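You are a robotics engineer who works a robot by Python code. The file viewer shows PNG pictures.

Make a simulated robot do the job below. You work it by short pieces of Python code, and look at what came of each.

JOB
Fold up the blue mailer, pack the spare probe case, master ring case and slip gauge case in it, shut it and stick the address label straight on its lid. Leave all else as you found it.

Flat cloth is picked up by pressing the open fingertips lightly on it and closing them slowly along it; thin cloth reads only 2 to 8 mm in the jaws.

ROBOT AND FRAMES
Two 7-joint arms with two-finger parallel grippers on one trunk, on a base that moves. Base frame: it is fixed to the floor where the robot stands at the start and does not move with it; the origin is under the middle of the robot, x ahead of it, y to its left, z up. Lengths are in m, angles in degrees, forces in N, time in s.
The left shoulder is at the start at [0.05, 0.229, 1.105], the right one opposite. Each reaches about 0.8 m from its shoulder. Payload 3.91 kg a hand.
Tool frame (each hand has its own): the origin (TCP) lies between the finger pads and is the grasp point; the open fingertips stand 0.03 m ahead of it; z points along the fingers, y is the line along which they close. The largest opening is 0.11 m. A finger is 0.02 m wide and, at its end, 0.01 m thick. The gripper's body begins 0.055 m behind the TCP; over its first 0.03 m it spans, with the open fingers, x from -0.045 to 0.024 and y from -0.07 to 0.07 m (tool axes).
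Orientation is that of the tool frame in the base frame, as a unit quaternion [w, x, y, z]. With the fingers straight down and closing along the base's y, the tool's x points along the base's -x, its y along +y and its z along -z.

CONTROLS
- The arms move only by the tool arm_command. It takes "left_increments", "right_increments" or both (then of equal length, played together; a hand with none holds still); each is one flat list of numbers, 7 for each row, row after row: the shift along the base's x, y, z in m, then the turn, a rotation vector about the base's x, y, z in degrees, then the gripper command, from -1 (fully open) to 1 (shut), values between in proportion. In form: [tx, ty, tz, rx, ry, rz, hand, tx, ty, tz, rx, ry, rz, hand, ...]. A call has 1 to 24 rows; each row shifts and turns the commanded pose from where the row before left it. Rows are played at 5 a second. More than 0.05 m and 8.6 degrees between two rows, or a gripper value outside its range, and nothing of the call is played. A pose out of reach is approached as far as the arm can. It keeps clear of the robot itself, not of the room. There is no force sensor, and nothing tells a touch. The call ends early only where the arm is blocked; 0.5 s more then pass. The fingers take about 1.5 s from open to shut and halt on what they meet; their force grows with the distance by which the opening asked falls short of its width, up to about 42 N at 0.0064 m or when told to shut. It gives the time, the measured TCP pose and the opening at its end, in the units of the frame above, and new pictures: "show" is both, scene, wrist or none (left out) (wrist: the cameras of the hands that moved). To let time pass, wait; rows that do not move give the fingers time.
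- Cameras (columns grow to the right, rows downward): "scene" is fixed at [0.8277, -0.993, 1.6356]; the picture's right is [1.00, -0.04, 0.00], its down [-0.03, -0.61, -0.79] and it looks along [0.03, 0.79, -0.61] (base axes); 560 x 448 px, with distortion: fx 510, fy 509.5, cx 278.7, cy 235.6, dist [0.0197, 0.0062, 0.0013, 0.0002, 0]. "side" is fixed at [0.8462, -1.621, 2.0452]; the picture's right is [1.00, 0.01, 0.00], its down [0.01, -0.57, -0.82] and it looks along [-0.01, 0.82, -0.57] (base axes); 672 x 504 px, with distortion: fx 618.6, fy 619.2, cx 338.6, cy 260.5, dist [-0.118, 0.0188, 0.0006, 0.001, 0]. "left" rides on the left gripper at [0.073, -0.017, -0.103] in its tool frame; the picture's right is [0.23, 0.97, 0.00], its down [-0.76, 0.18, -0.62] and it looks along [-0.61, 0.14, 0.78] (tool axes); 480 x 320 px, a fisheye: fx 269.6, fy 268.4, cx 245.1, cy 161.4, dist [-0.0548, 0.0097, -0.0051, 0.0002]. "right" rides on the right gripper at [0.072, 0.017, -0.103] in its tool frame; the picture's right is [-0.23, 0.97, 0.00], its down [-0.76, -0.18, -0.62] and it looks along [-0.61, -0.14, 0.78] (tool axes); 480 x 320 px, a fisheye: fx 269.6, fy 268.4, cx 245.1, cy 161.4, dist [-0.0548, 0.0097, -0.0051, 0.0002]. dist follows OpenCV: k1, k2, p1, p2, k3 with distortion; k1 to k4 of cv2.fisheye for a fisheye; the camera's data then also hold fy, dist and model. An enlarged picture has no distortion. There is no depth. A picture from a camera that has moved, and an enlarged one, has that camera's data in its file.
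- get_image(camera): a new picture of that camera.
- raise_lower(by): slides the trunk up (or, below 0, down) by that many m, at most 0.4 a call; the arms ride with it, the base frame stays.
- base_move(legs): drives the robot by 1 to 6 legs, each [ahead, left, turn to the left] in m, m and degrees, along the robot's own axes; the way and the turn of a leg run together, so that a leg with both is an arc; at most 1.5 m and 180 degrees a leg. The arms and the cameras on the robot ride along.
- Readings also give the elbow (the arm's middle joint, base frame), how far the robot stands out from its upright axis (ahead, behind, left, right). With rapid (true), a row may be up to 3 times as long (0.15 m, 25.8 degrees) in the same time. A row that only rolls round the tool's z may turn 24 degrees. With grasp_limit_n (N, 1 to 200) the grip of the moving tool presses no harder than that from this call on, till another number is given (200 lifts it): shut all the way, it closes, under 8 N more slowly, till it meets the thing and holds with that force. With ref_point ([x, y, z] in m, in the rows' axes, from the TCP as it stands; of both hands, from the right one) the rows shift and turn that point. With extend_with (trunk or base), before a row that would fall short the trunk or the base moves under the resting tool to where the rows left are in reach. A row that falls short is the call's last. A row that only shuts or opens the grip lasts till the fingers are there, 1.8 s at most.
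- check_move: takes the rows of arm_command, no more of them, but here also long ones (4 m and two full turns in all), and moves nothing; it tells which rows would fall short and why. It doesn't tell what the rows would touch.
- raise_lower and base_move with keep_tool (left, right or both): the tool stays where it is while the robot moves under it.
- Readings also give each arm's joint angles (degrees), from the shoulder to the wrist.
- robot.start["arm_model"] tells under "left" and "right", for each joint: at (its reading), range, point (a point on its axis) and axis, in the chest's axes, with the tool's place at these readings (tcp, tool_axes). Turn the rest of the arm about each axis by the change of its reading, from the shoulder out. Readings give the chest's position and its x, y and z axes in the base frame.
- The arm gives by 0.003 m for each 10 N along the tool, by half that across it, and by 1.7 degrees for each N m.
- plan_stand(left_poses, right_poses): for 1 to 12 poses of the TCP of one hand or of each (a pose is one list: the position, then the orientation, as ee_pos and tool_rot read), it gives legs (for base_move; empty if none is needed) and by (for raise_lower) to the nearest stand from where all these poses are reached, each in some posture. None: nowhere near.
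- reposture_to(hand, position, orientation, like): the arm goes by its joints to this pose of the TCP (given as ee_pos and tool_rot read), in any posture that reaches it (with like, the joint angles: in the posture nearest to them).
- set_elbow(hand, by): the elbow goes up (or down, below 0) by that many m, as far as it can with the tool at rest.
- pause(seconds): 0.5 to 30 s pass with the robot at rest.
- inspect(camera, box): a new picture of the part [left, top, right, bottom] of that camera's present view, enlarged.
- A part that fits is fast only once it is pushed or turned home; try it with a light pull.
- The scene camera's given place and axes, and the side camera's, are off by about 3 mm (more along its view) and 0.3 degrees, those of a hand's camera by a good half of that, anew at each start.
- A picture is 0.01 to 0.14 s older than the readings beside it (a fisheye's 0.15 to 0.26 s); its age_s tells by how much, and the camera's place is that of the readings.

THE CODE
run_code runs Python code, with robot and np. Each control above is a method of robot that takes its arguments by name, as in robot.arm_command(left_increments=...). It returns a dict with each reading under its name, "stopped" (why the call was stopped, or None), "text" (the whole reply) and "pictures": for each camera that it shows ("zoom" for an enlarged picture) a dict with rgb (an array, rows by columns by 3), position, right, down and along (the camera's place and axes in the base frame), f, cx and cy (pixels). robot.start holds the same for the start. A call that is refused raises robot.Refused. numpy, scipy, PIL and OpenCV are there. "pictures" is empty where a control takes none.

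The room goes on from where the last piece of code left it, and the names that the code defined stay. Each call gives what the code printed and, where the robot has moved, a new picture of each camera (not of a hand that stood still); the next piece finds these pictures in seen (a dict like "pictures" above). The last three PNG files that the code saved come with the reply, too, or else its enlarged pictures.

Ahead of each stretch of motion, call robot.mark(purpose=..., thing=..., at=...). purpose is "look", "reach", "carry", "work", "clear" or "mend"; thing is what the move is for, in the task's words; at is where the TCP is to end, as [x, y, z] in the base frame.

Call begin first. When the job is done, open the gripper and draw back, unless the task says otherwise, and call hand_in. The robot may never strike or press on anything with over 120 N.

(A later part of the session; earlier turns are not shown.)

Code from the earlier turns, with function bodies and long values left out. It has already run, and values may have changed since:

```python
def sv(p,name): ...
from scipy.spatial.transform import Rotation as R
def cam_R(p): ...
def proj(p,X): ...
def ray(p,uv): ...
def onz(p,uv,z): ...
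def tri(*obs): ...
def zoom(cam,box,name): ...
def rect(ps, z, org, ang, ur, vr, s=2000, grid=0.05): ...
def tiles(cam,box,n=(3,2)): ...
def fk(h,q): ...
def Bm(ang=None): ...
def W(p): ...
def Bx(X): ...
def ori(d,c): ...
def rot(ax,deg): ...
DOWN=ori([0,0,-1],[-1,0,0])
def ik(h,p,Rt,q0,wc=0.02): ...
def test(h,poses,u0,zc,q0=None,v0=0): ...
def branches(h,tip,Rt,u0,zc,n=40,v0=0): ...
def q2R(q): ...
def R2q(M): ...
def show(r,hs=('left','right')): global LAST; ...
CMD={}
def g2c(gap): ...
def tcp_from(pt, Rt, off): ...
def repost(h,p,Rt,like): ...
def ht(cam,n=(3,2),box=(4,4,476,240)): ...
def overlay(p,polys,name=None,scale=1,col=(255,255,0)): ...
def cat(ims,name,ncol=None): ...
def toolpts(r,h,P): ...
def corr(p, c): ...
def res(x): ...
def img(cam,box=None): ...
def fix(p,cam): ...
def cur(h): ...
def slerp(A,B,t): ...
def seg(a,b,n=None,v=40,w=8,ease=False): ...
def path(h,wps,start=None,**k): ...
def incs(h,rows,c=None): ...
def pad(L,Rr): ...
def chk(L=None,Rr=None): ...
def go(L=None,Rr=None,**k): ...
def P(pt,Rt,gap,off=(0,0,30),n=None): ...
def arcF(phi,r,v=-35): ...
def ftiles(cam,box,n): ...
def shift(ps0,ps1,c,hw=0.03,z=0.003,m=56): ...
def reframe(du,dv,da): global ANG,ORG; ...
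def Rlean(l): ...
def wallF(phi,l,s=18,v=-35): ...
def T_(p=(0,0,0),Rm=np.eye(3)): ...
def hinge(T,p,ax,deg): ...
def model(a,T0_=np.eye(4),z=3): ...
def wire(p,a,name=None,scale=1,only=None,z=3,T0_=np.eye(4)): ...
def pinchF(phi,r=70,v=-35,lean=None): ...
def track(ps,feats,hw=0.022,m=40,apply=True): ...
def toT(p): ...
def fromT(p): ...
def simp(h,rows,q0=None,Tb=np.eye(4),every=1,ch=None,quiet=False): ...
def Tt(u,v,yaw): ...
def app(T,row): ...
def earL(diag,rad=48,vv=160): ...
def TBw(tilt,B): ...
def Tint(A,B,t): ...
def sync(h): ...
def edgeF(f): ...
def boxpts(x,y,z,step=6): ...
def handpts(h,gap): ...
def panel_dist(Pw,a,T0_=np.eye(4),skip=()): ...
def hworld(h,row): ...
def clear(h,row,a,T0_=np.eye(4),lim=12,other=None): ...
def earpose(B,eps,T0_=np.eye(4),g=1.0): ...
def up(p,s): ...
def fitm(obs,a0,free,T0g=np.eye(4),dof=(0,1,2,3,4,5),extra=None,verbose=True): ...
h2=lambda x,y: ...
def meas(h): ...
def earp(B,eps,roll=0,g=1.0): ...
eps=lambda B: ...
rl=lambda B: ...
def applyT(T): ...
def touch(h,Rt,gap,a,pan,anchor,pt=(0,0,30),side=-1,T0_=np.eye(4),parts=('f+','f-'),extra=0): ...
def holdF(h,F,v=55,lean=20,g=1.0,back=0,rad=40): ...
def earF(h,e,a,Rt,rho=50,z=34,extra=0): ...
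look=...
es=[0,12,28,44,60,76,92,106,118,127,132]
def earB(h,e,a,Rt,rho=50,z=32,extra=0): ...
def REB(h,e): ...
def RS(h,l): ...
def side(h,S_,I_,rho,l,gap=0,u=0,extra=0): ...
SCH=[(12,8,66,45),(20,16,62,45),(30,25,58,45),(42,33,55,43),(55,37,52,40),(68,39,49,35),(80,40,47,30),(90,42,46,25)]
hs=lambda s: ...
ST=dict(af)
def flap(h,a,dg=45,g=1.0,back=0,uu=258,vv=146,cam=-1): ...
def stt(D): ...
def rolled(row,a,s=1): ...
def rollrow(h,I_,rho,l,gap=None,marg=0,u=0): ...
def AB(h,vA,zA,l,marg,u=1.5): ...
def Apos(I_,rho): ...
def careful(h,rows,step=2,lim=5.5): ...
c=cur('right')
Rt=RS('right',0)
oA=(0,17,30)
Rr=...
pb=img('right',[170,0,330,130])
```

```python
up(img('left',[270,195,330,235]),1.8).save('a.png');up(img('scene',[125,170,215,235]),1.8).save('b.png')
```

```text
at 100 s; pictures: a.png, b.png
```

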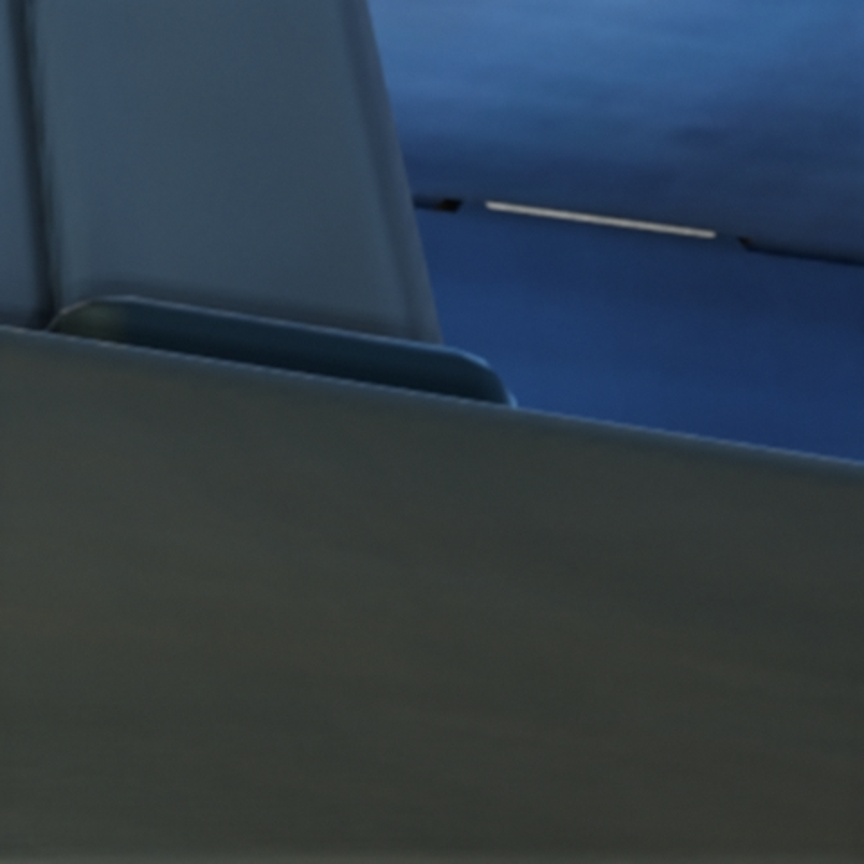

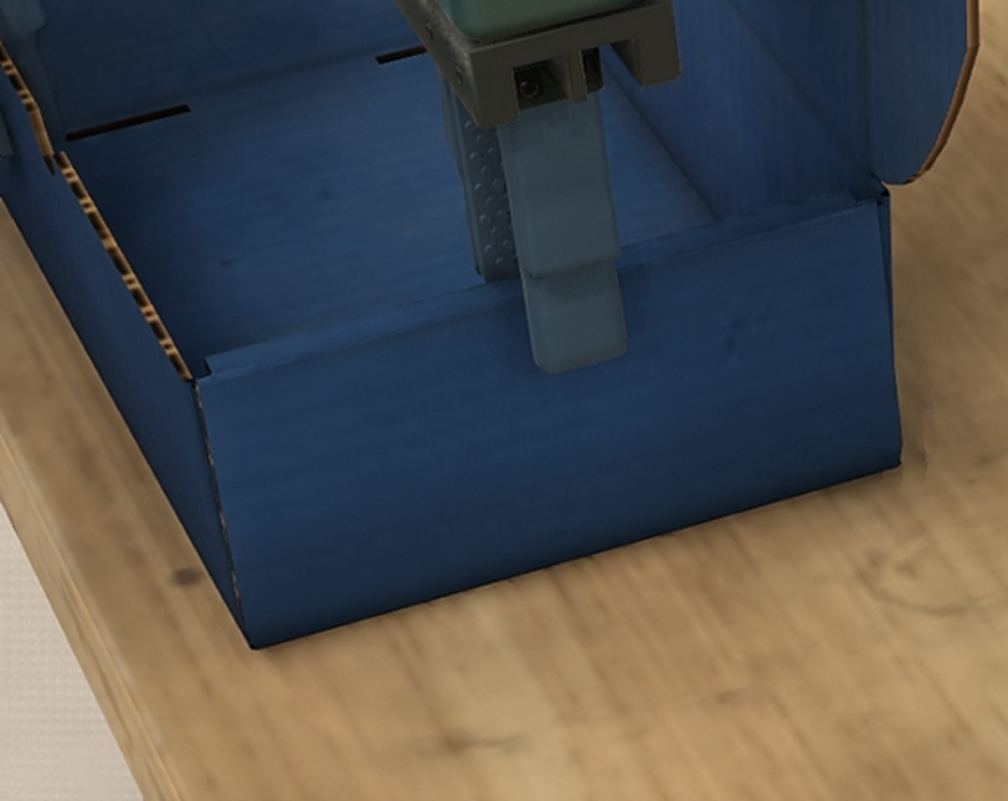

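```python
_hp=handpts
def handpts(h,gap):
    o=_hp(h,gap);o['body']=boxpts((-45,26),(-71,71),(-108,-54));return o
ST.update(B=87,L=0,Ir=180,Sr=90,F=88,EBl=2)
def REB(h,e):
    s=1 if h=='left' else -1
    return rot('v',-np.interp(e,[0,30,60,90,135],[-2,2,10,16,20]))@rot('u',-s*np.interp(e,[0,45,90,135],[52,52,42,30]))@DOWN
esB=[2,13,28,44,60,76,92,106,118,127,133]
EBL=[earB('left',e,ST,REB('left',e),rho=float(np.interp(e,[0,60,133],[62,60,52])),z=27) for e in esB]
for e,row in zip(esB,EBL): print(e,np.round(row[0]+30*row[1][:,2]),[x for x in clear('left',row,dict(ST,EFl=88,EBl=e),lim=24) if x[0]!='f'])
def REF(e): return rot('u',-25)@rot('z',float(np.interp(e,[0,132],[-75,-10])))@DOWN
EFL=[earF('left',e,ST,REF(e)) for e in es]
for e,row in zip(es,EFL): print(e,np.round(row[0]+30*row[1][:,2]),[x for x in clear('left',row,dict(ST,EFl=e),lim=20,other=P((2,-122.3,45),RS('right',0),9)) if x[0]!='f'])
```

```text
2 [ 93. 185.  28.] ['body-table 22']
13 [ 82. 185.  29.] []
28 [ 67. 183.  29.] ['body-Il 24']
44 [ 51. 176.  30.] ['body-table 23', 'body-Il 21', 'body-Dl 18']
60 [ 38. 164.  31.] []
76 [ 29. 147.  31.] []
92 [ 26. 130.  31.] []
106 [ 27. 118.  31.] []
118 [ 30. 108.  31.] []
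127 [ 34. 101.  31.] []
133 [36. 96. 31.] []
0 [-103.  172.   35.] ['hands 229']
12 [-90. 175.  35.] ['hands 228']
28 [-73. 174.  36.] ['hands 213']
44 [-57. 167.  36.] ['hands 194']
60 [-46. 158.  37.] ['hands 176']
76 [-38. 148.  37.] ['hands 161']
92 [-32. 134.  37.] ['hands 145']
106 [-32. 120.  37.] ['hands 131']
118 [-33. 110.  37.] ['hands 124']
127 [-34. 104.  37.] ['hands 119']
132 [-36. 100.  37.] ['hands 116']
at 100 s; pictures: none, as the robot has not moved
```

```python
pa=img('scene',[125,170,215,235]);h18=hs(1.8)
obs=[(pa,'Sr',(-83,-124.5,0),h18(252,648)),(pa,'Sr',(83,-124.5,0),h18(900,464)),(pa,'Sr',(-83,-201.5,0),h18(200,384)),(pa,'Sr',(83,-201.5,0),h18(876,204)),(pa,'base',(-26.5,119.5,3),h18(189,108)),(pa,'base',(26.5,119.5,3),h18(378,59)),(pa,'base',(-60,119.5,3),h18(66,137))]
Tf,af=fitm(obs,ST,[],dof=(0,1,5))
applyT(Tf)
Rt=RS('right',0)
Rr=path('right',[P((0,-121.5,88),Rt,34,oA),P((0,-105.3,88),Rt,34,oA),P((0,-122.3,62),Rt,30),P((0,-122.3,45),Rt,16),P((0,-122.3,45),Rt,0)])
c=cur('left');st=earF('left',0,ST,REF(0),extra=12)
Lr=[c]*3+[(c[0],c[1],g2c(30)),(c[0]-c[1][:,2]*25,c[1],g2c(34)),(c[0]-c[1][:,2]*55,c[1],g2c(30))]
Lr+=path('left',[P((-118,125,92),slerp(c[1],st[1],0.6),0),P((-120,170,70),st[1],0),st],start=Lr[-1])
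print([clear('left',row,ST,lim=6) for row in Lr[5:]])
b0=earB('left',2,ST,REB('left',2),rho=62,z=27,extra=10)
L3=path('left',[P((-30,128,37),rot('u',-28)@DOWN,0,n=2),P((-5,180,38),rot('u',-36)@DOWN,0),P((50,224,36),rot('u',-46)@DOWN,0),P((98,230,30),REB('left',2),0),P((112,210,27),REB('left',2),0),b0],start=EFL[-1])
print([clear('left',row,dict(ST,EFl=87),lim=10) for row in L3])
rc=chk(Lr+EFL+L3+EBL,Rr)
```

```text
pos [ 3.8 -0.7  0. ] rot [0.  0.  0.3] {'F': 88.0, 'B': 87.0, 'L': 0.0, 'EBl': 2.0, 'EFr': 90.0, 'EBr': 90.0, 'Dr': 0.0, 'Dl': -0.9, 'Sr': 90.0, 'Ir': 180.0} res [1.  1.  0.3 0.4 0.6 0.1 0.2]
[[], [], [], [], [], []]
[['f+-EFl 0', 'f--EFl 0'], ['f+-EFl 2', 'f--EFl 0'], [], [], [], [], [], [], [], ['f--EBl 10']]
check 43 rows: every row is in reach
at 100 s; pictures: scene, side, 317_zoom.png
```

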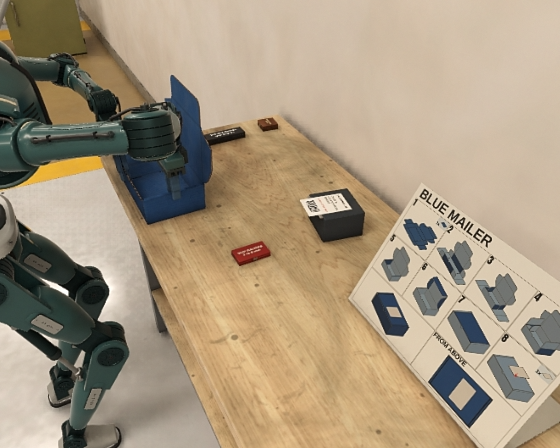

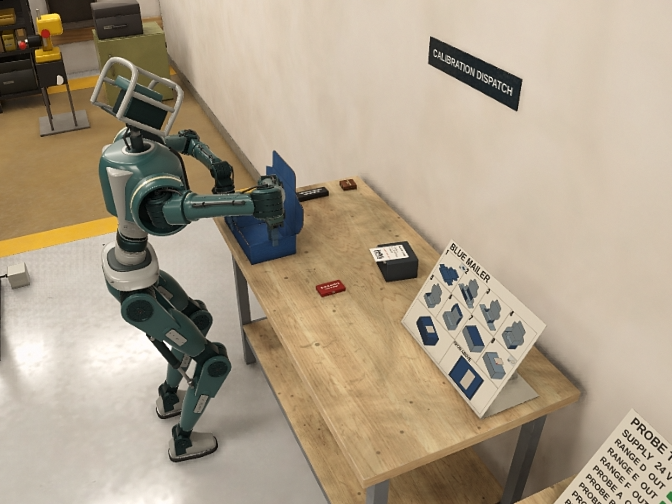

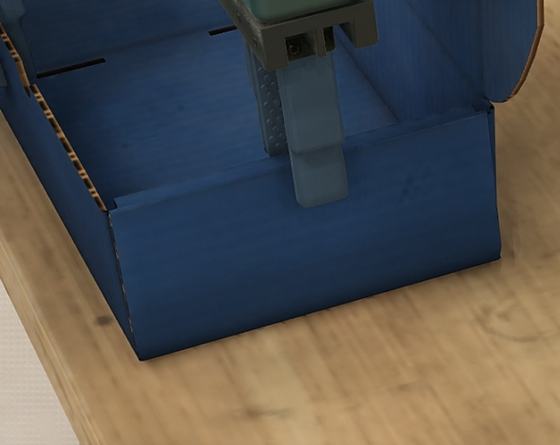

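```python
robot.mark(purpose='reach',thing='right side wall and left front ear of the blue mailer',at=list(W(Lr[-1][0])))
r=go(Lr,Rr)
robot.mark(purpose='work',thing='left front ear of the blue mailer',at=list(W(EFL[-1][0])))
r=go(EFL,None)
robot.mark(purpose='reach',thing='left back ear of the blue mailer',at=list(W(b0[0])))
r=go(L3,None)
ST['EFl']=87;look(ST,sb=(70,50,300,280))
wire(img('left',[100,0,380,20]),ST,'b.png',scale=1.8)
```

```text
t 103.1 stopped None
  l tcp [-113.5  182.1   59.2] tip [-113.1  169.4   32. ] z [ 0.01 -0.42 -0.91] x [-0.26  0.87 -0.41] gap 0.2 [ 55.  76. -82. 136.  79. -56. -17.]
  r tcp [   1.1 -123.5   79.6] tip [   1.2 -123.6   49.6] z [ 0. -0. -1.] x [-1. -0. -0.] gap 8.8 [  98.   32. -115.  110.   89.  -69.   76.]
   err left [ 1.1 -3.1 -2.4] [-0.1 -0.6  0.6]
   err right [ 1.1 -1.2  4.6] [-0.1 -0.1  0.2]
t 105.7 stopped None
  l tcp [-34.  110.4  63.1] tip [-33.6  98.   35.8] z [ 0.01 -0.42 -0.91] x [-0.99  0.15 -0.08] gap 0.2 [ 59.  54. -78. 121.  78. -66.  55.]
  r tcp [   1.3 -123.2   79.6] tip [   1.4 -123.3   49.6] z [ 0. -0. -1.] x [-1.  0. -0.] gap 8.8 [  98.   32. -115.  110.   89.  -68.   76.]
   err left [ 2.  -2.2 -1.2] [ 0.4 -0.4  0.7]
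t 108.8 stopped None
  l tcp [104.7 207.6  43.3] tip [104.4 184.2  24.5] z [-0.01 -0.78 -0.63] x [-1.   -0.01  0.02] gap 0.2 [ 53.  50. -65.  74. 122. -67.   6.]
  r tcp [   1.4 -123.3   79.6] tip [   1.4 -123.3   49.6] z [ 0. -0. -1.] x [-1. -0. -0.] gap 8.8 [  98.   32. -114.  110.   90.  -69.   76.]
   err left [ 1.3 -1.2 -2.6] [ 0.7 -0.3  0.5]
at 109 s; pictures: scene, right, left, side, a.png, b.png
```

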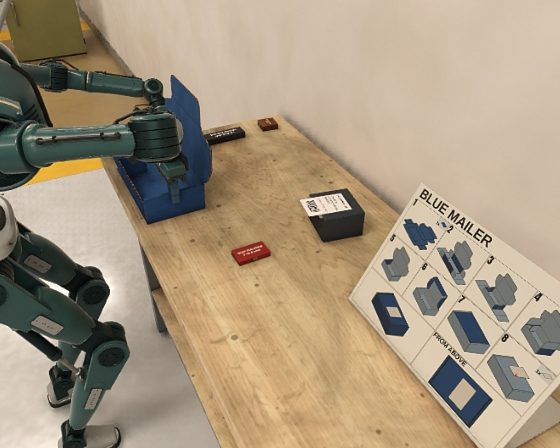

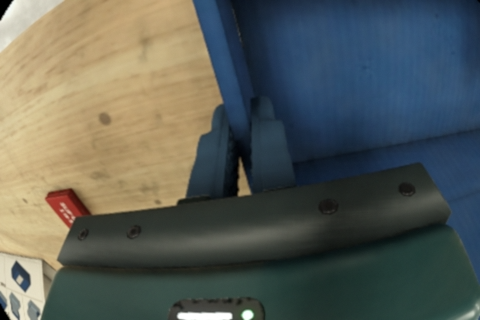

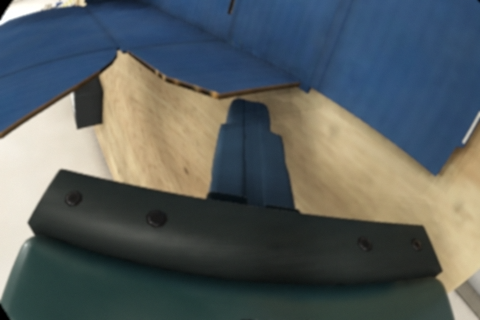

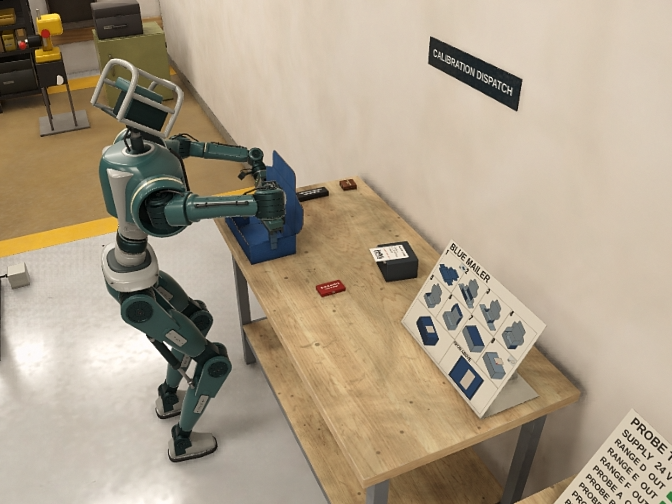

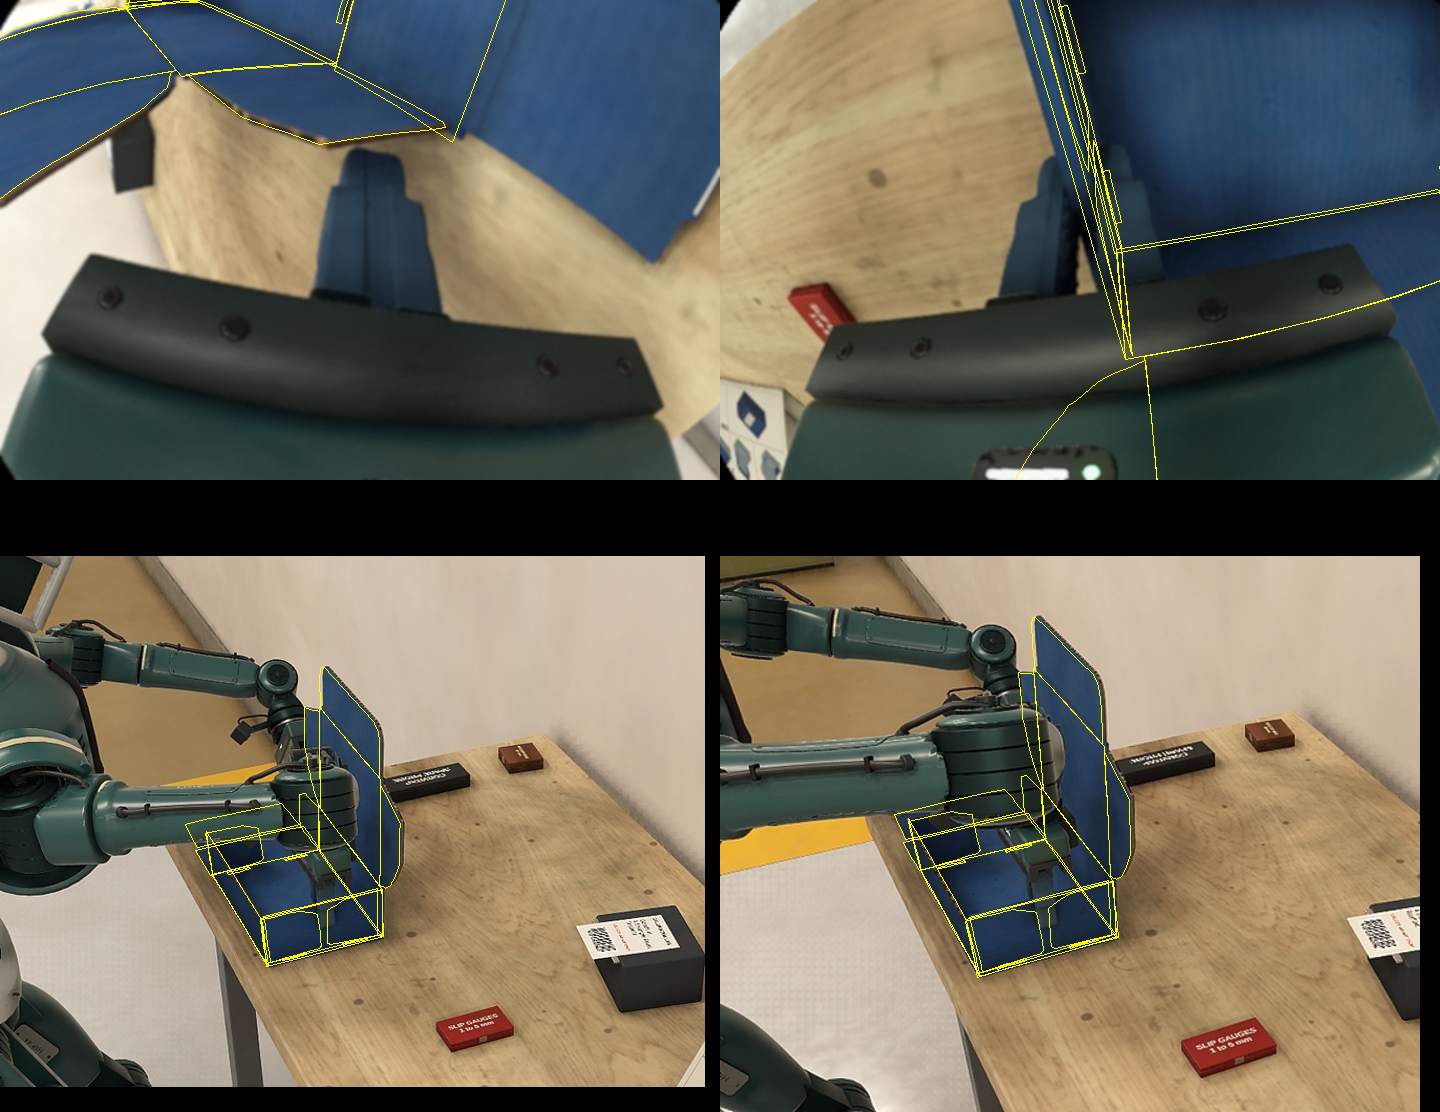

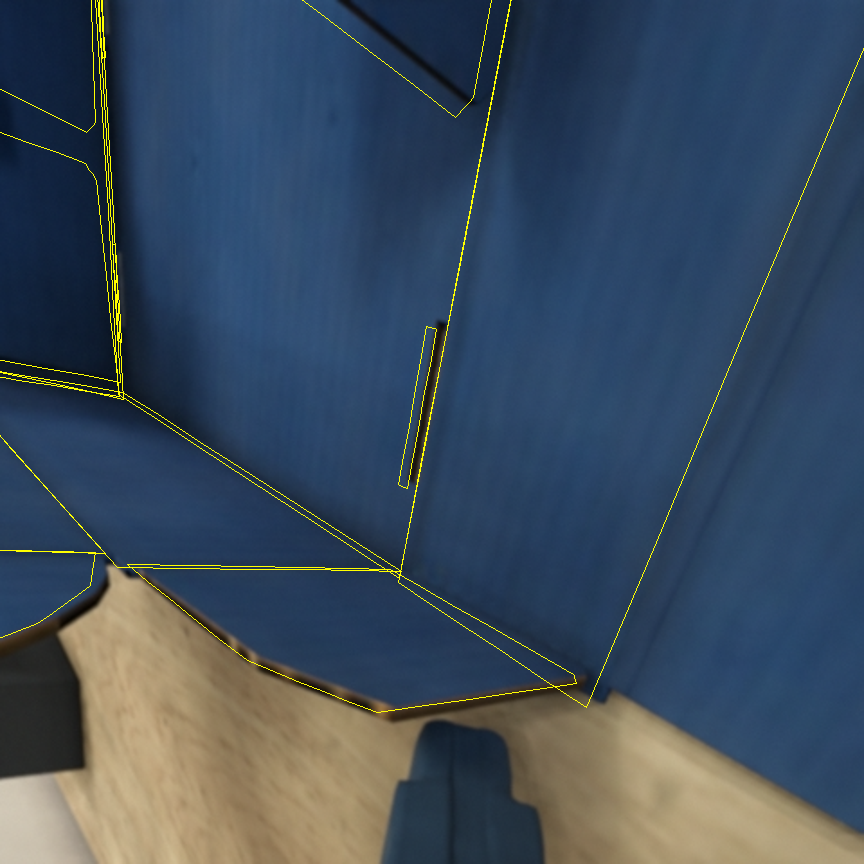

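```python
CMD['left']=(CMD['left'][0]+Bm()@np.array([1.5,-2.2,-2.1])/1000, Bm()@R.from_rotvec(np.radians([0.3,-0.4,0.5])).as_matrix()@Bm().T@CMD['left'][1])
out=path('left',[P((28,128,34),slerp(EBL[-1][1],RS('left',36),0.5),0,n=2),P((16,200,38),RS('left',38),0),P((5,287,36),RS('left',45),0),P((0,308,24),RS('left',45),0),P((0,308,11),RS('left',45),0)],start=EBL[-1])
print([[x for x in clear('left',row,dict(ST,EBl=87),lim=14) if x[0]!='f'] for row in out])
robot.mark(purpose='work',thing='left back ear of the blue mailer',at=list(W(EBL[-1][0])))
r=go(EBL,None)
robot.mark(purpose='reach',thing='left side wall of the blue mailer',at=list(W(out[-1][0])))
r=go(out,None)
ST['EBl']=87;look(ST,sb=(70,50,300,280))
wire(img('left',[0,0,280,140]),ST,'b.png',scale=1.8)
```

```text
[[], [], [], [], [], [], [], [], []]
t 111.6 stopped None
  l tcp [ 29.2 112.5  55.9] tip [38.  97.5 31.5] z [ 0.3  -0.5  -0.81] x [-0.94  0.   -0.34] gap 0.2 [ 55.  55. -75. 118.  64. -51.  57.]
  r tcp [   1.4 -123.1   79.6] tip [   1.5 -123.    49.6] z [ 0.  0. -1.] x [-1. -0. -0.] gap 8.8 [  98.   32. -114.  110.   90.  -69.   76.]
   err left [1.5 0.9 0.7] [ 0.5 -0.1  0.1]
t 113.9 stopped None
  l tcp [  0.5 330.3  31.9] tip [  0.4 309.2  10.5] z [-0.   -0.7  -0.71] x [-1. -0.  0.] gap 0.2 [ 46.  76. -69.  90. 128. -64.  -6.]
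  r tcp [   1.4 -123.1   79.6] tip [   1.5 -123.    49.6] z [ 0.  0. -1.] x [-1. -0. -0.] gap 8.8 [  98.   32. -114.  110.   90.  -69.   76.]
   err left [ 0.5  1.1 -0.3] [0.4 0.2 0. ]
at 114 s; pictures: scene, left, side, a.png, b.png
```

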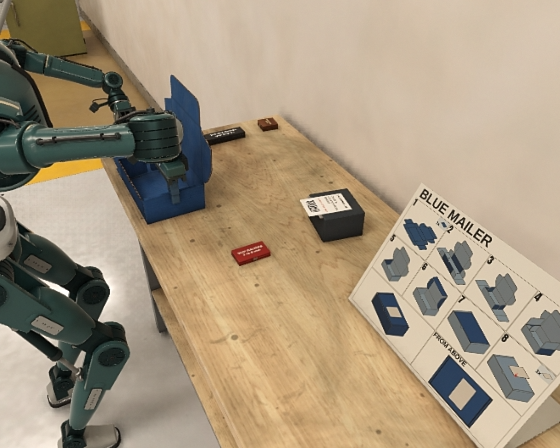

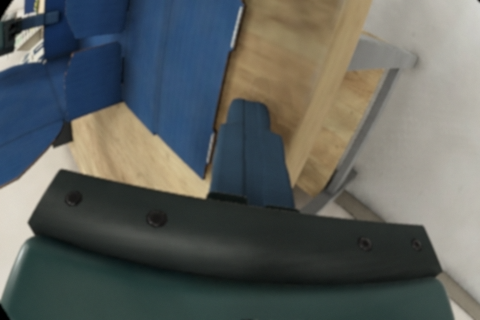

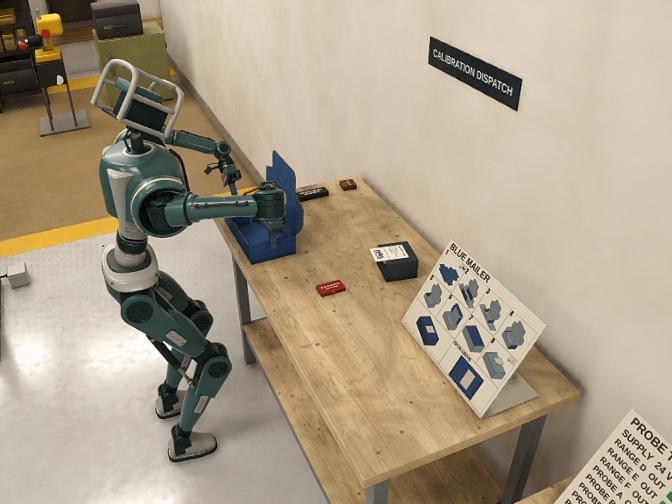

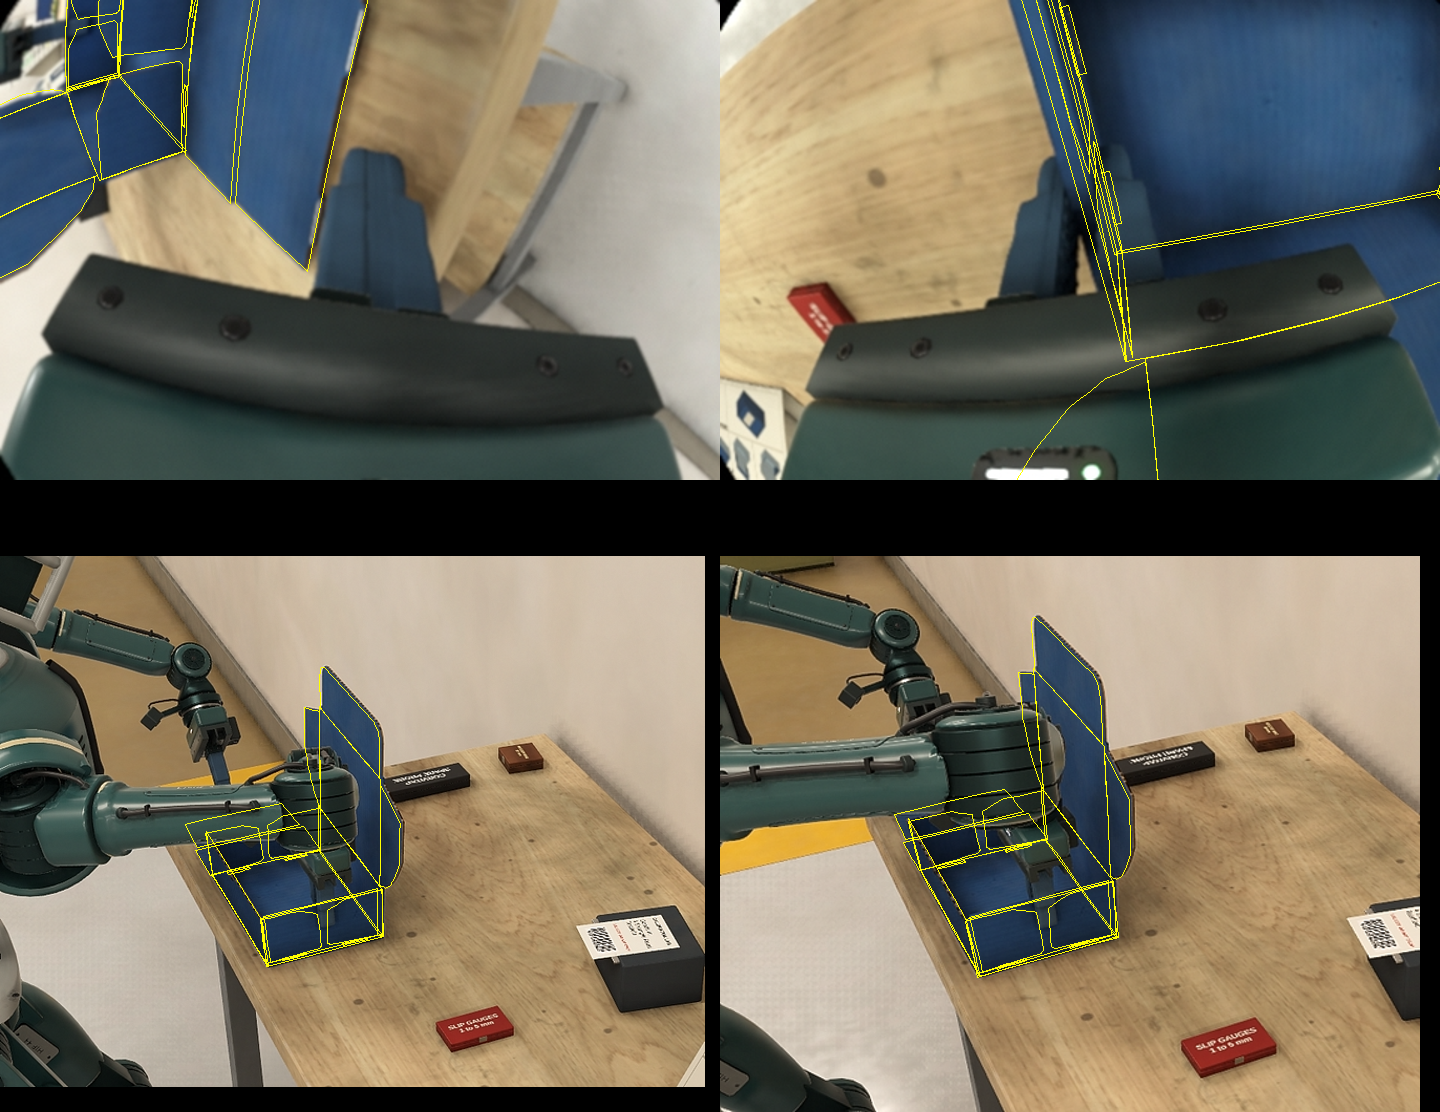

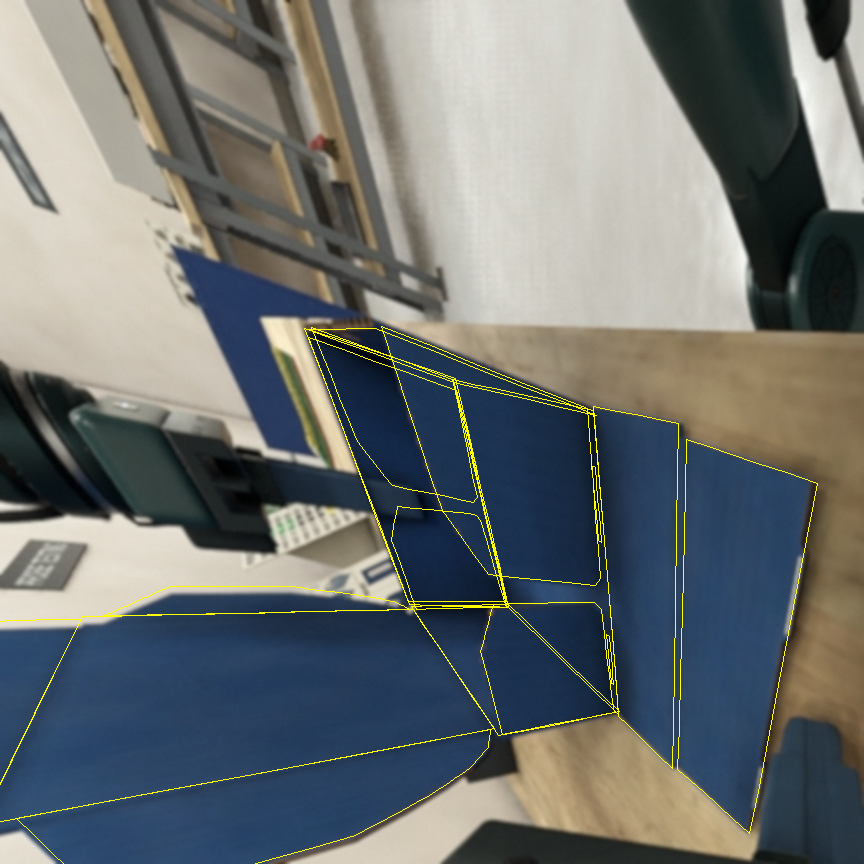

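```python
hR=cur('right');hR=(hR[0]+[0,0,3.5],hR[1],hR[2])
Rr=[rolled(hR,a,-1) for a in(2,4.2,6,6,6,6,4.6,2.3,0.7,0)]
Lr=[cur('left')]*3+[P((0,299,11),RS('left',45),0),P((0,283,11),RS('left',45),0),P((0,272,17),RS('left',45),0),P((0,267,36),RS('left',45),0)]
Lr+=path('left',[side('left',*sc) for sc in SCH[1:]],start=Lr[-1],v=26)
ST.update(EFl=90,EBl=90)
L2=[rollrow('left',*x) for x in[(50,46,19,16),(58,47,13,32),(66,48,8,48),(73,49,5,62),(78,50,5,76),(82,50,6,76)]]
L2+=[AB('left',70,86,10,17,0)]
for row in L2:
    g=(1-row[2])*55;print(np.round(row[0]+row[1]@[0,-g/2,30]),np.round(row[0]+row[1]@[0,g/2,30]))
rc=chk(Lr+L2,Rr)
if 'every row' in rc['text']:
    robot.mark(purpose='work',thing='left side wall of the blue mailer',at=list(W(L2[-1][0])))
    r=go(Lr+L2,Rr)
    ST.update(Sl=90,Il=85)
    cat([wire(img('left',[80,0,360,120]),ST,scale=1.6,only=['Sl','Il','F','B']),wire(img('right',[300,0,478,140]),ST,scale=1.6,only=['Sl','Il','F','B'])],'a.png')
```

```text
[  0.  91. 117.] [  0. 106. 112.]
[  0.  85. 112.] [  0. 116. 105.]
[  0.  80. 106.] [  0. 127. 100.]
[  0.  76. 100.] [  0. 138.  95.]
[ 0. 73. 96.] [  0. 149.  89.]
[ 0. 72. 91.] [  0. 148.  83.]
[ 0. 70. 86.] [  0. 144.  73.]
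check 26 rows: every row is in reach
t 120.5 stopped None
  l tcp [  0.7 114.1 110. ] tip [  0.7 109.1  80.4] z [-0.   -0.17 -0.99] x [-1. -0.  0.] gap 75.7 [ 73.  44. -80. 115.  82. -85.  70.]
  r tcp [   1.5 -122.7   78.5] tip [   1.6 -122.6   48.5] z [ 0.  0. -1.] x [-1.   -0.01 -0.  ] gap 8.8 [  98.   32. -114.  110.   90.  -69.   76.]
   err left [0.7 1.9 1. ] [0.4 0.1 0.1]
   err right [ 1.5 -0.4  0. ] [ 0.1 -0.1  0.4]
at 120 s; pictures: scene, left, side, a.png
```

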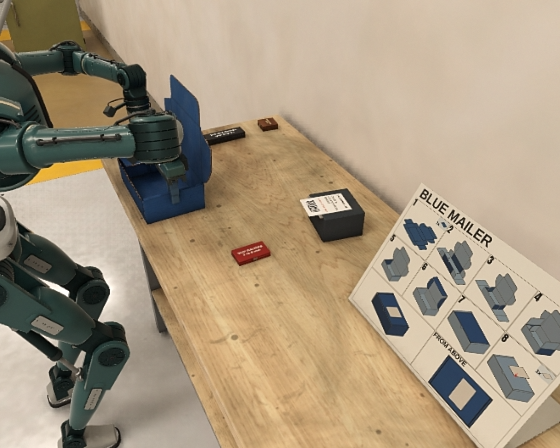

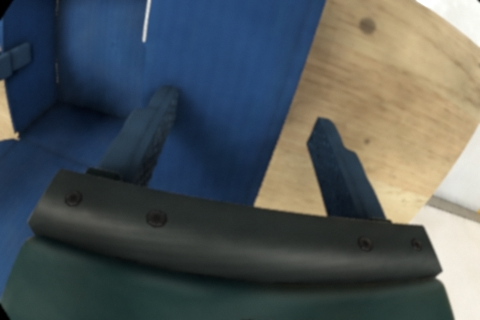

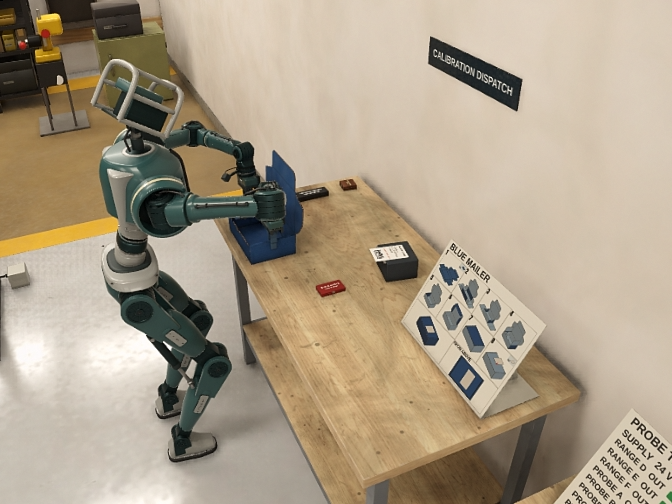

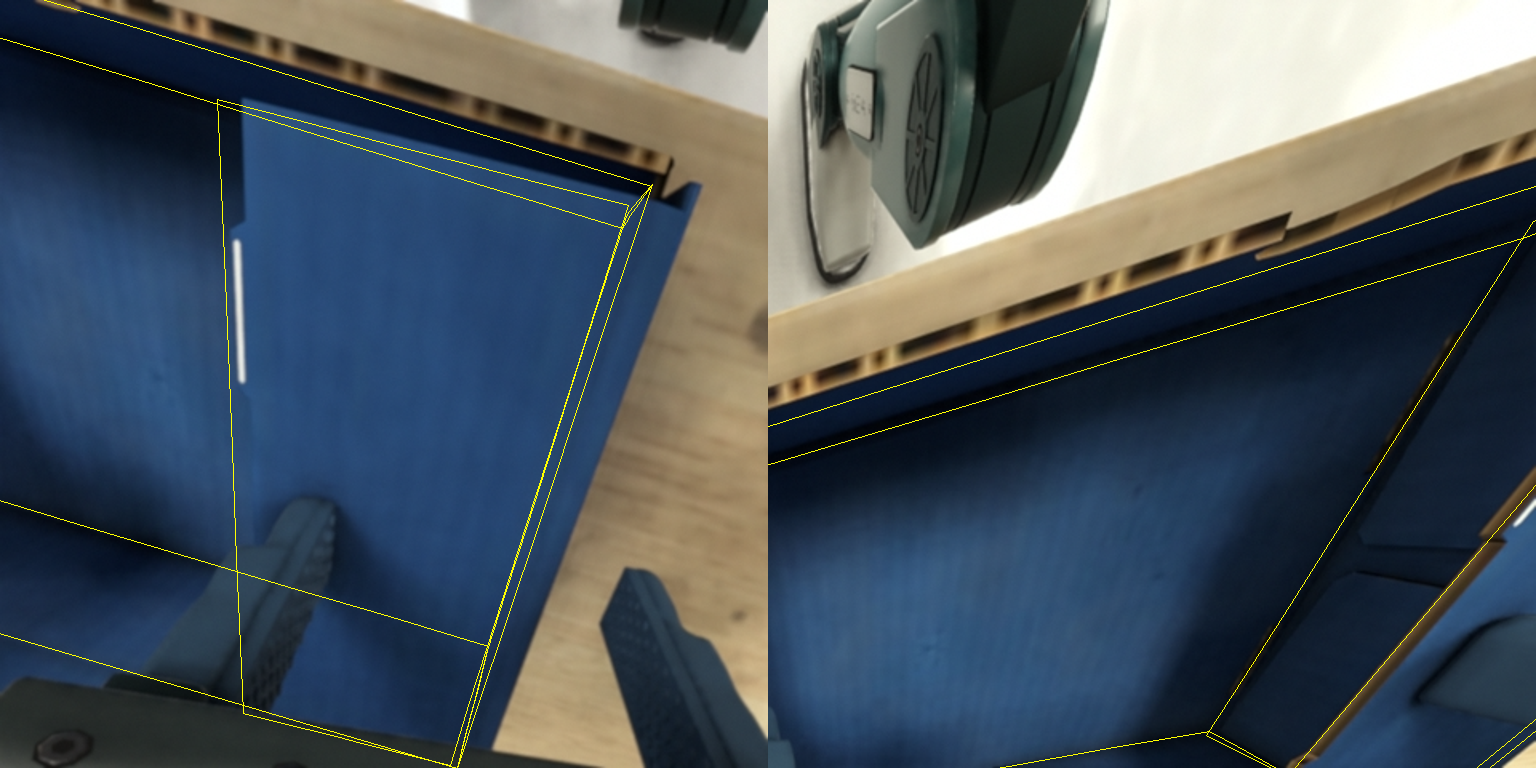

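```python
def ABo(vA,zA,l,marg): 
    row=AB('left',vA,zA,l,marg,0);return (row[0]+[0,0.8,0],row[1],row[2])
Lr=[ABo(70,81,15,11),ABo(70,77,16,5),ABo(70,73,15,1.5)]
for I_,rho,l in[(104,51,13),(113,53,10),(122,56,7),(131,60,4),(139,64,2),(147,67,0),(154,68,0)]:
    vA,zA=Apos(I_,rho);Lr.append(ABo(vA,zA,l,1))
L2=[ABo(95,14.5,0,0.8),ABo(102,13.5,0,0.5),ABo(109,13.5,1.5,0.3),ABo(115,13.5,1.5,0)]
L2+=[P((0,122.8,13),RS('left',0.5),0),P((0,122.8,12.5),RS('left',0),0)]
for row in Lr+L2: print(np.round(row[0]),round((1-row[2])*55))
robot.mark(purpose='work',thing='left inner wall of the blue mailer',at=list(W(L2[-1][0])))
ok=careful('left',Lr,5,lim=6)
cat([up(img('left',[80,0,360,120]),1.6),up(img('right',[380,20,478,150]),1.6)],'a.png')
```

```text
[  0. 113. 101.] 70
[  0. 110.  97.] 64
[  0. 108.  94.] 61
[  0. 106.  90.] 60
[  0. 105.  83.] 59
[  0. 104.  76.] 58
[  0. 103.  68.] 55
[  0. 104.  60.] 52
[  0. 106.  53.] 47
[  0. 109.  48.] 40
[  0. 112.  44.] 33
[  0. 116.  44.] 26
[  0. 120.  43.] 18
[  0. 123.  43.] 12
[  0. 123.  43.] 0
[  0. 123.  42.] 0
t 122.1 stopped None
  l tcp [  0.7 105.5  85.1] tip [  0.5 100.4  55.5] z [-0.01 -0.17 -0.99] x [-1.   -0.01  0.01] gap 58.8 [ 72.  43. -82. 114.  80. -82.  70.]
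  r tcp [   1.6 -122.8   78.5] tip [   1.6 -122.8   48.5] z [ 0.  0. -1.] x [-1. -0. -0.] gap 8.8 [  98.   32. -114.  110.   90.  -69.   76.]
   err left [0.7 0.6 2. ] [0.2 0.5 0.3]
t 123.6 stopped None
  l tcp [  0.2 108.8  47.6] tip [1.000e-01 1.088e+02 1.760e+01] z [-0.  0. -1.] x [-1. -0.  0.] gap 40.2 [ 71.  37. -88. 110.  73. -87.  74.]
  r tcp [   1.7 -122.6   78.5] tip [   1.7 -122.5   48.5] z [ 0.  0. -1.] x [-1. -0. -0.] gap 8.8 [  98.   32. -114.  110.   90.  -69.   76.]
   err left [ 0.2 -0.   0.1] [0.1 0.2 0.2]
at 124 s; pictures: scene, left, side, a.png
```

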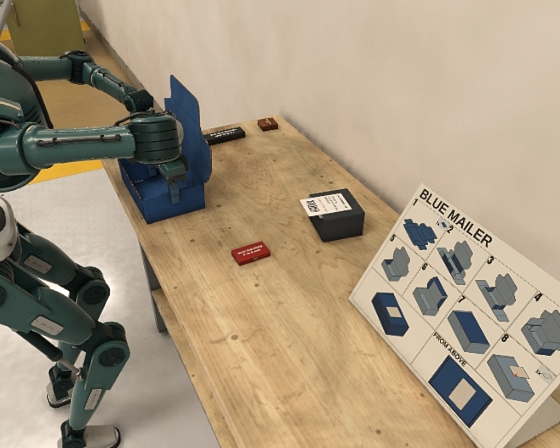

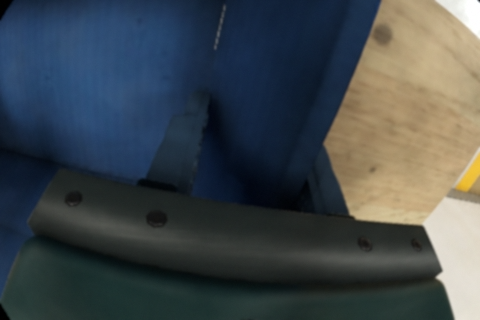

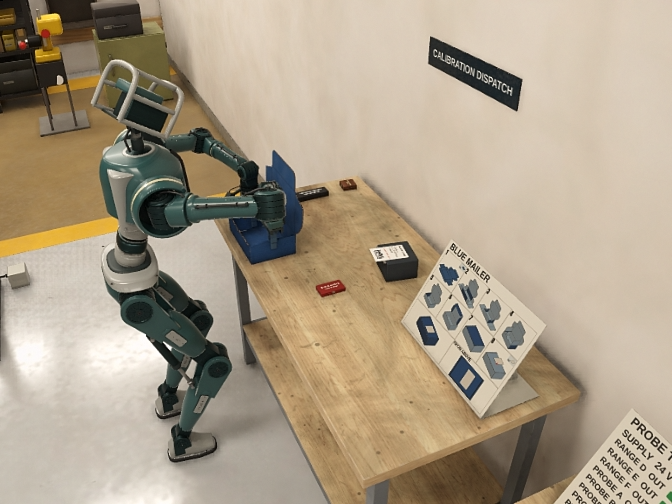

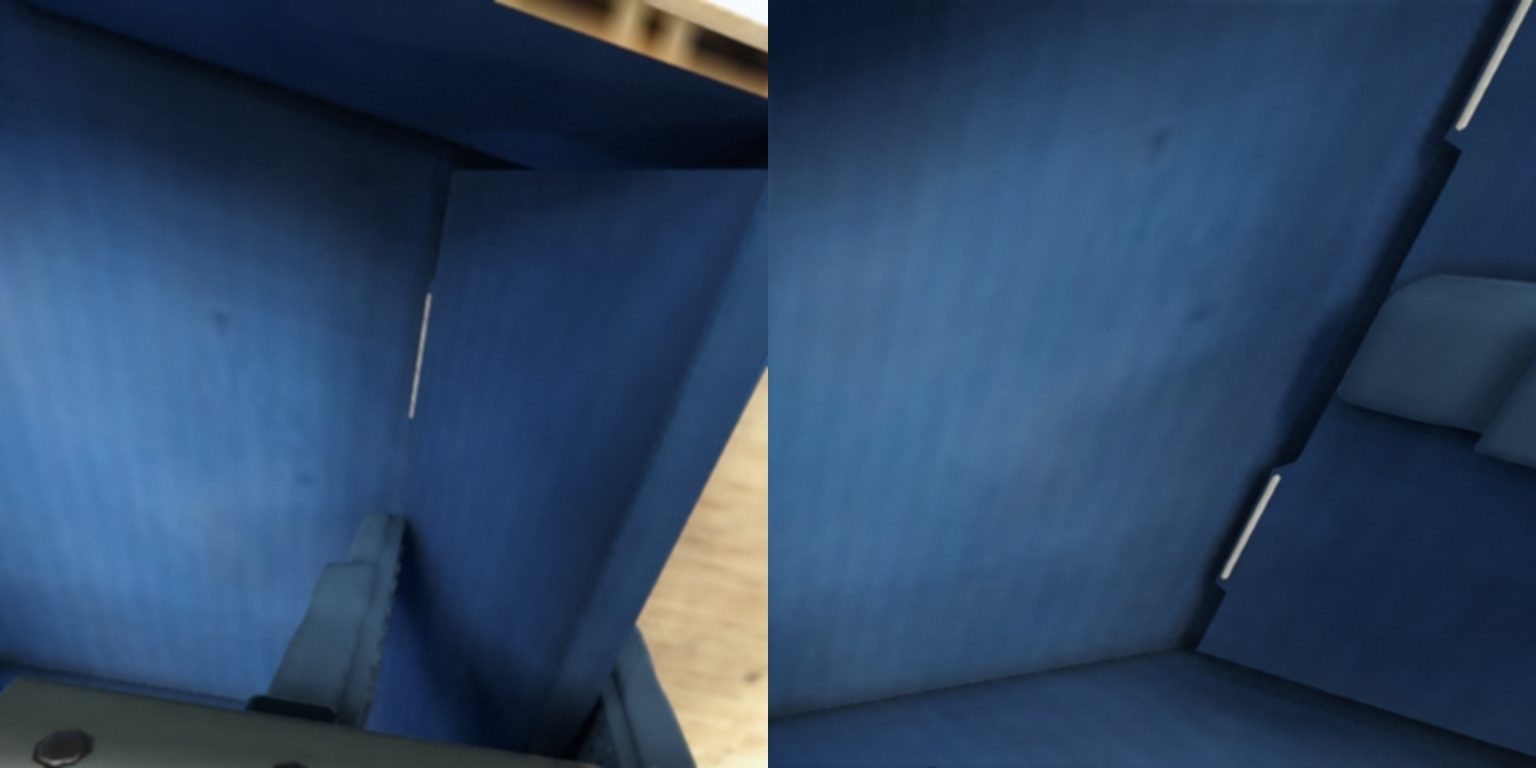

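```python
r=go(L2,None)
A=up(img('right',[400,20,478,130]),1.6)
if r['left_finger_gap']<0.0095:
    c=cur('left');r=go([c,c,c],None,grasp_limit_n=3)
cat([A,up(img('right',[400,20,478,130]),1.6)],'a.png')
```

```text
t 125.2 stopped None
  l tcp [  2.3 122.6  47.7] tip [  2.2 122.4  17.7] z [-0. -0. -1.] x [-1. -0.  0.] gap 9.0 [ 71.  40. -88. 111.  73. -86.  72.]
  r tcp [   1.3 -122.7   78.6] tip [   1.3 -122.6   48.6] z [ 0.  0. -1.] x [-1.  0. -0.] gap 8.8 [  98.   32. -114.  110.   90.  -69.   76.]
   err left [ 2.3 -0.2  5.2] [-0.2  0.1  0. ]
t 125.9 stopped None
  l tcp [  0.8 124.1  44.6] tip [  0.8 124.   14.6] z [ 0. -0. -1.] x [-1. -0. -0.] gap 9.7 [ 71.  40. -88. 111.  73. -86.  72.]
  r tcp [   1.4 -122.7   78.6] tip [   1.5 -122.7   48.6] z [ 0.  0. -1.] x [-1.  0. -0.] gap 8.8 [  98.   32. -114.  110.   90.  -69.   76.]
   err left [0.8 1.3 2.1] [-0.  -0.1  0. ]
at 126 s; pictures: scene, left, side, a.png
```

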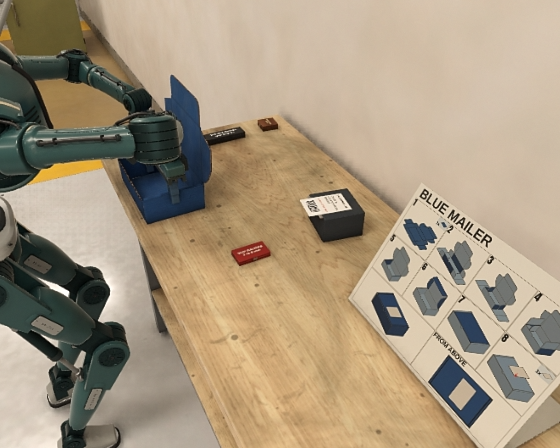

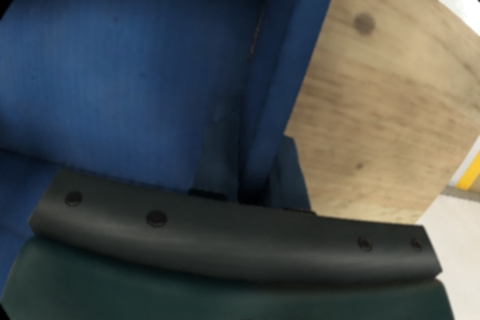

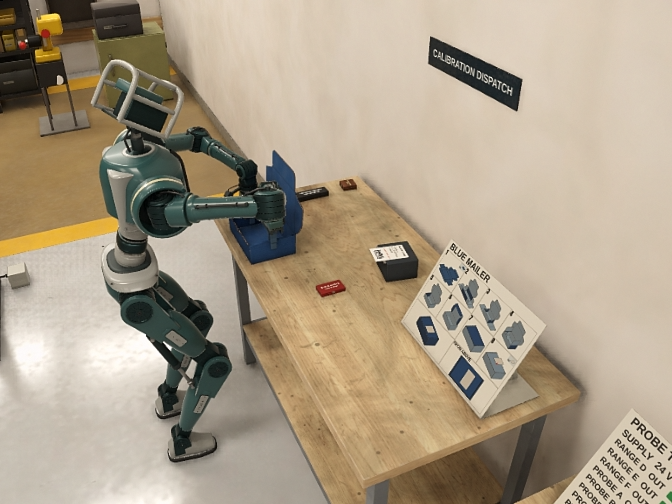

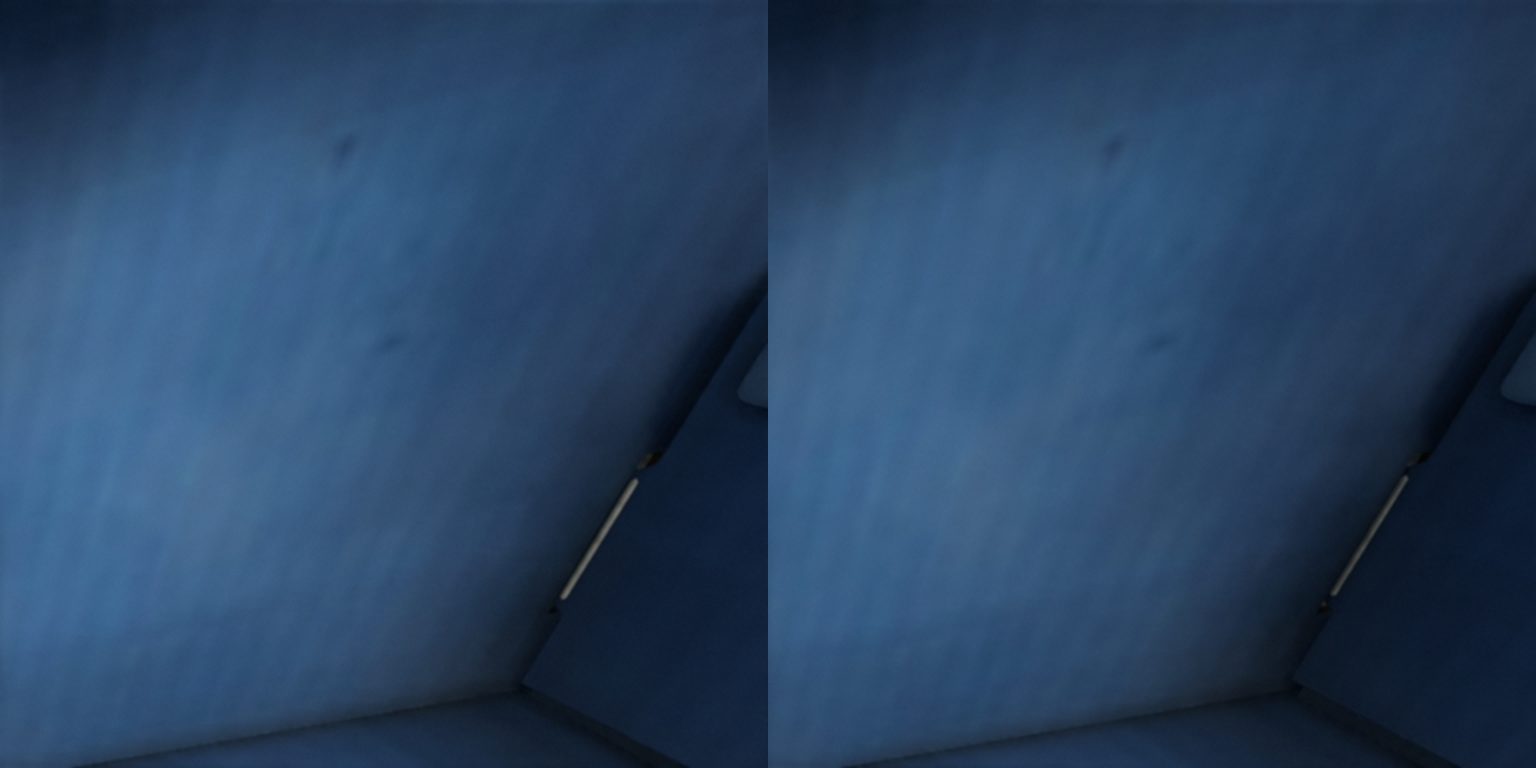

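```python
Rt=RS('left',0)
Lr=[P((0,123,12.5),Rt,20),P((0,123,20),Rt,34),P((0,124,55),Rt,40),P((0,130,95),Rt,50),P((0,150,120),Rt,62)]
robot.mark(purpose='clear',thing='left side wall of the blue mailer',at=list(W(Lr[-1][0])))
r=go(Lr,None,grasp_limit_n=200)
ST.update(Il=180,F=85.5)
cat([up(img('right',[430,20,478,130]),1.8),up(img('left',[20,0,300,140]),1.8)],'a.png')
pa=img('scene',[195,112,290,160]);pb=img('side',[285,170,365,212]);
cat([up(pa,1.6),up(pb,1.35)],'b.png')
```

```text
t 127.6 stopped None
  l tcp [  0.6 152.  150.2] tip [  0.6 152.  120.2] z [-0.  0. -1.] x [-1.   -0.01  0.  ] gap 62.3 [ 81.  46. -80. 116.  86. -96.  71.]
  r tcp [   1.6 -122.7   78.5] tip [   1.7 -122.7   48.5] z [ 0.  0. -1.] x [-1. -0. -0.] gap 8.8 [  98.   32. -114.  110.   90.  -69.   76.]
   err left [0.6 2.  0.2] [0.1 0.1 0.5]
at 128 s; pictures: scene, left, side, a.png, b.png
```

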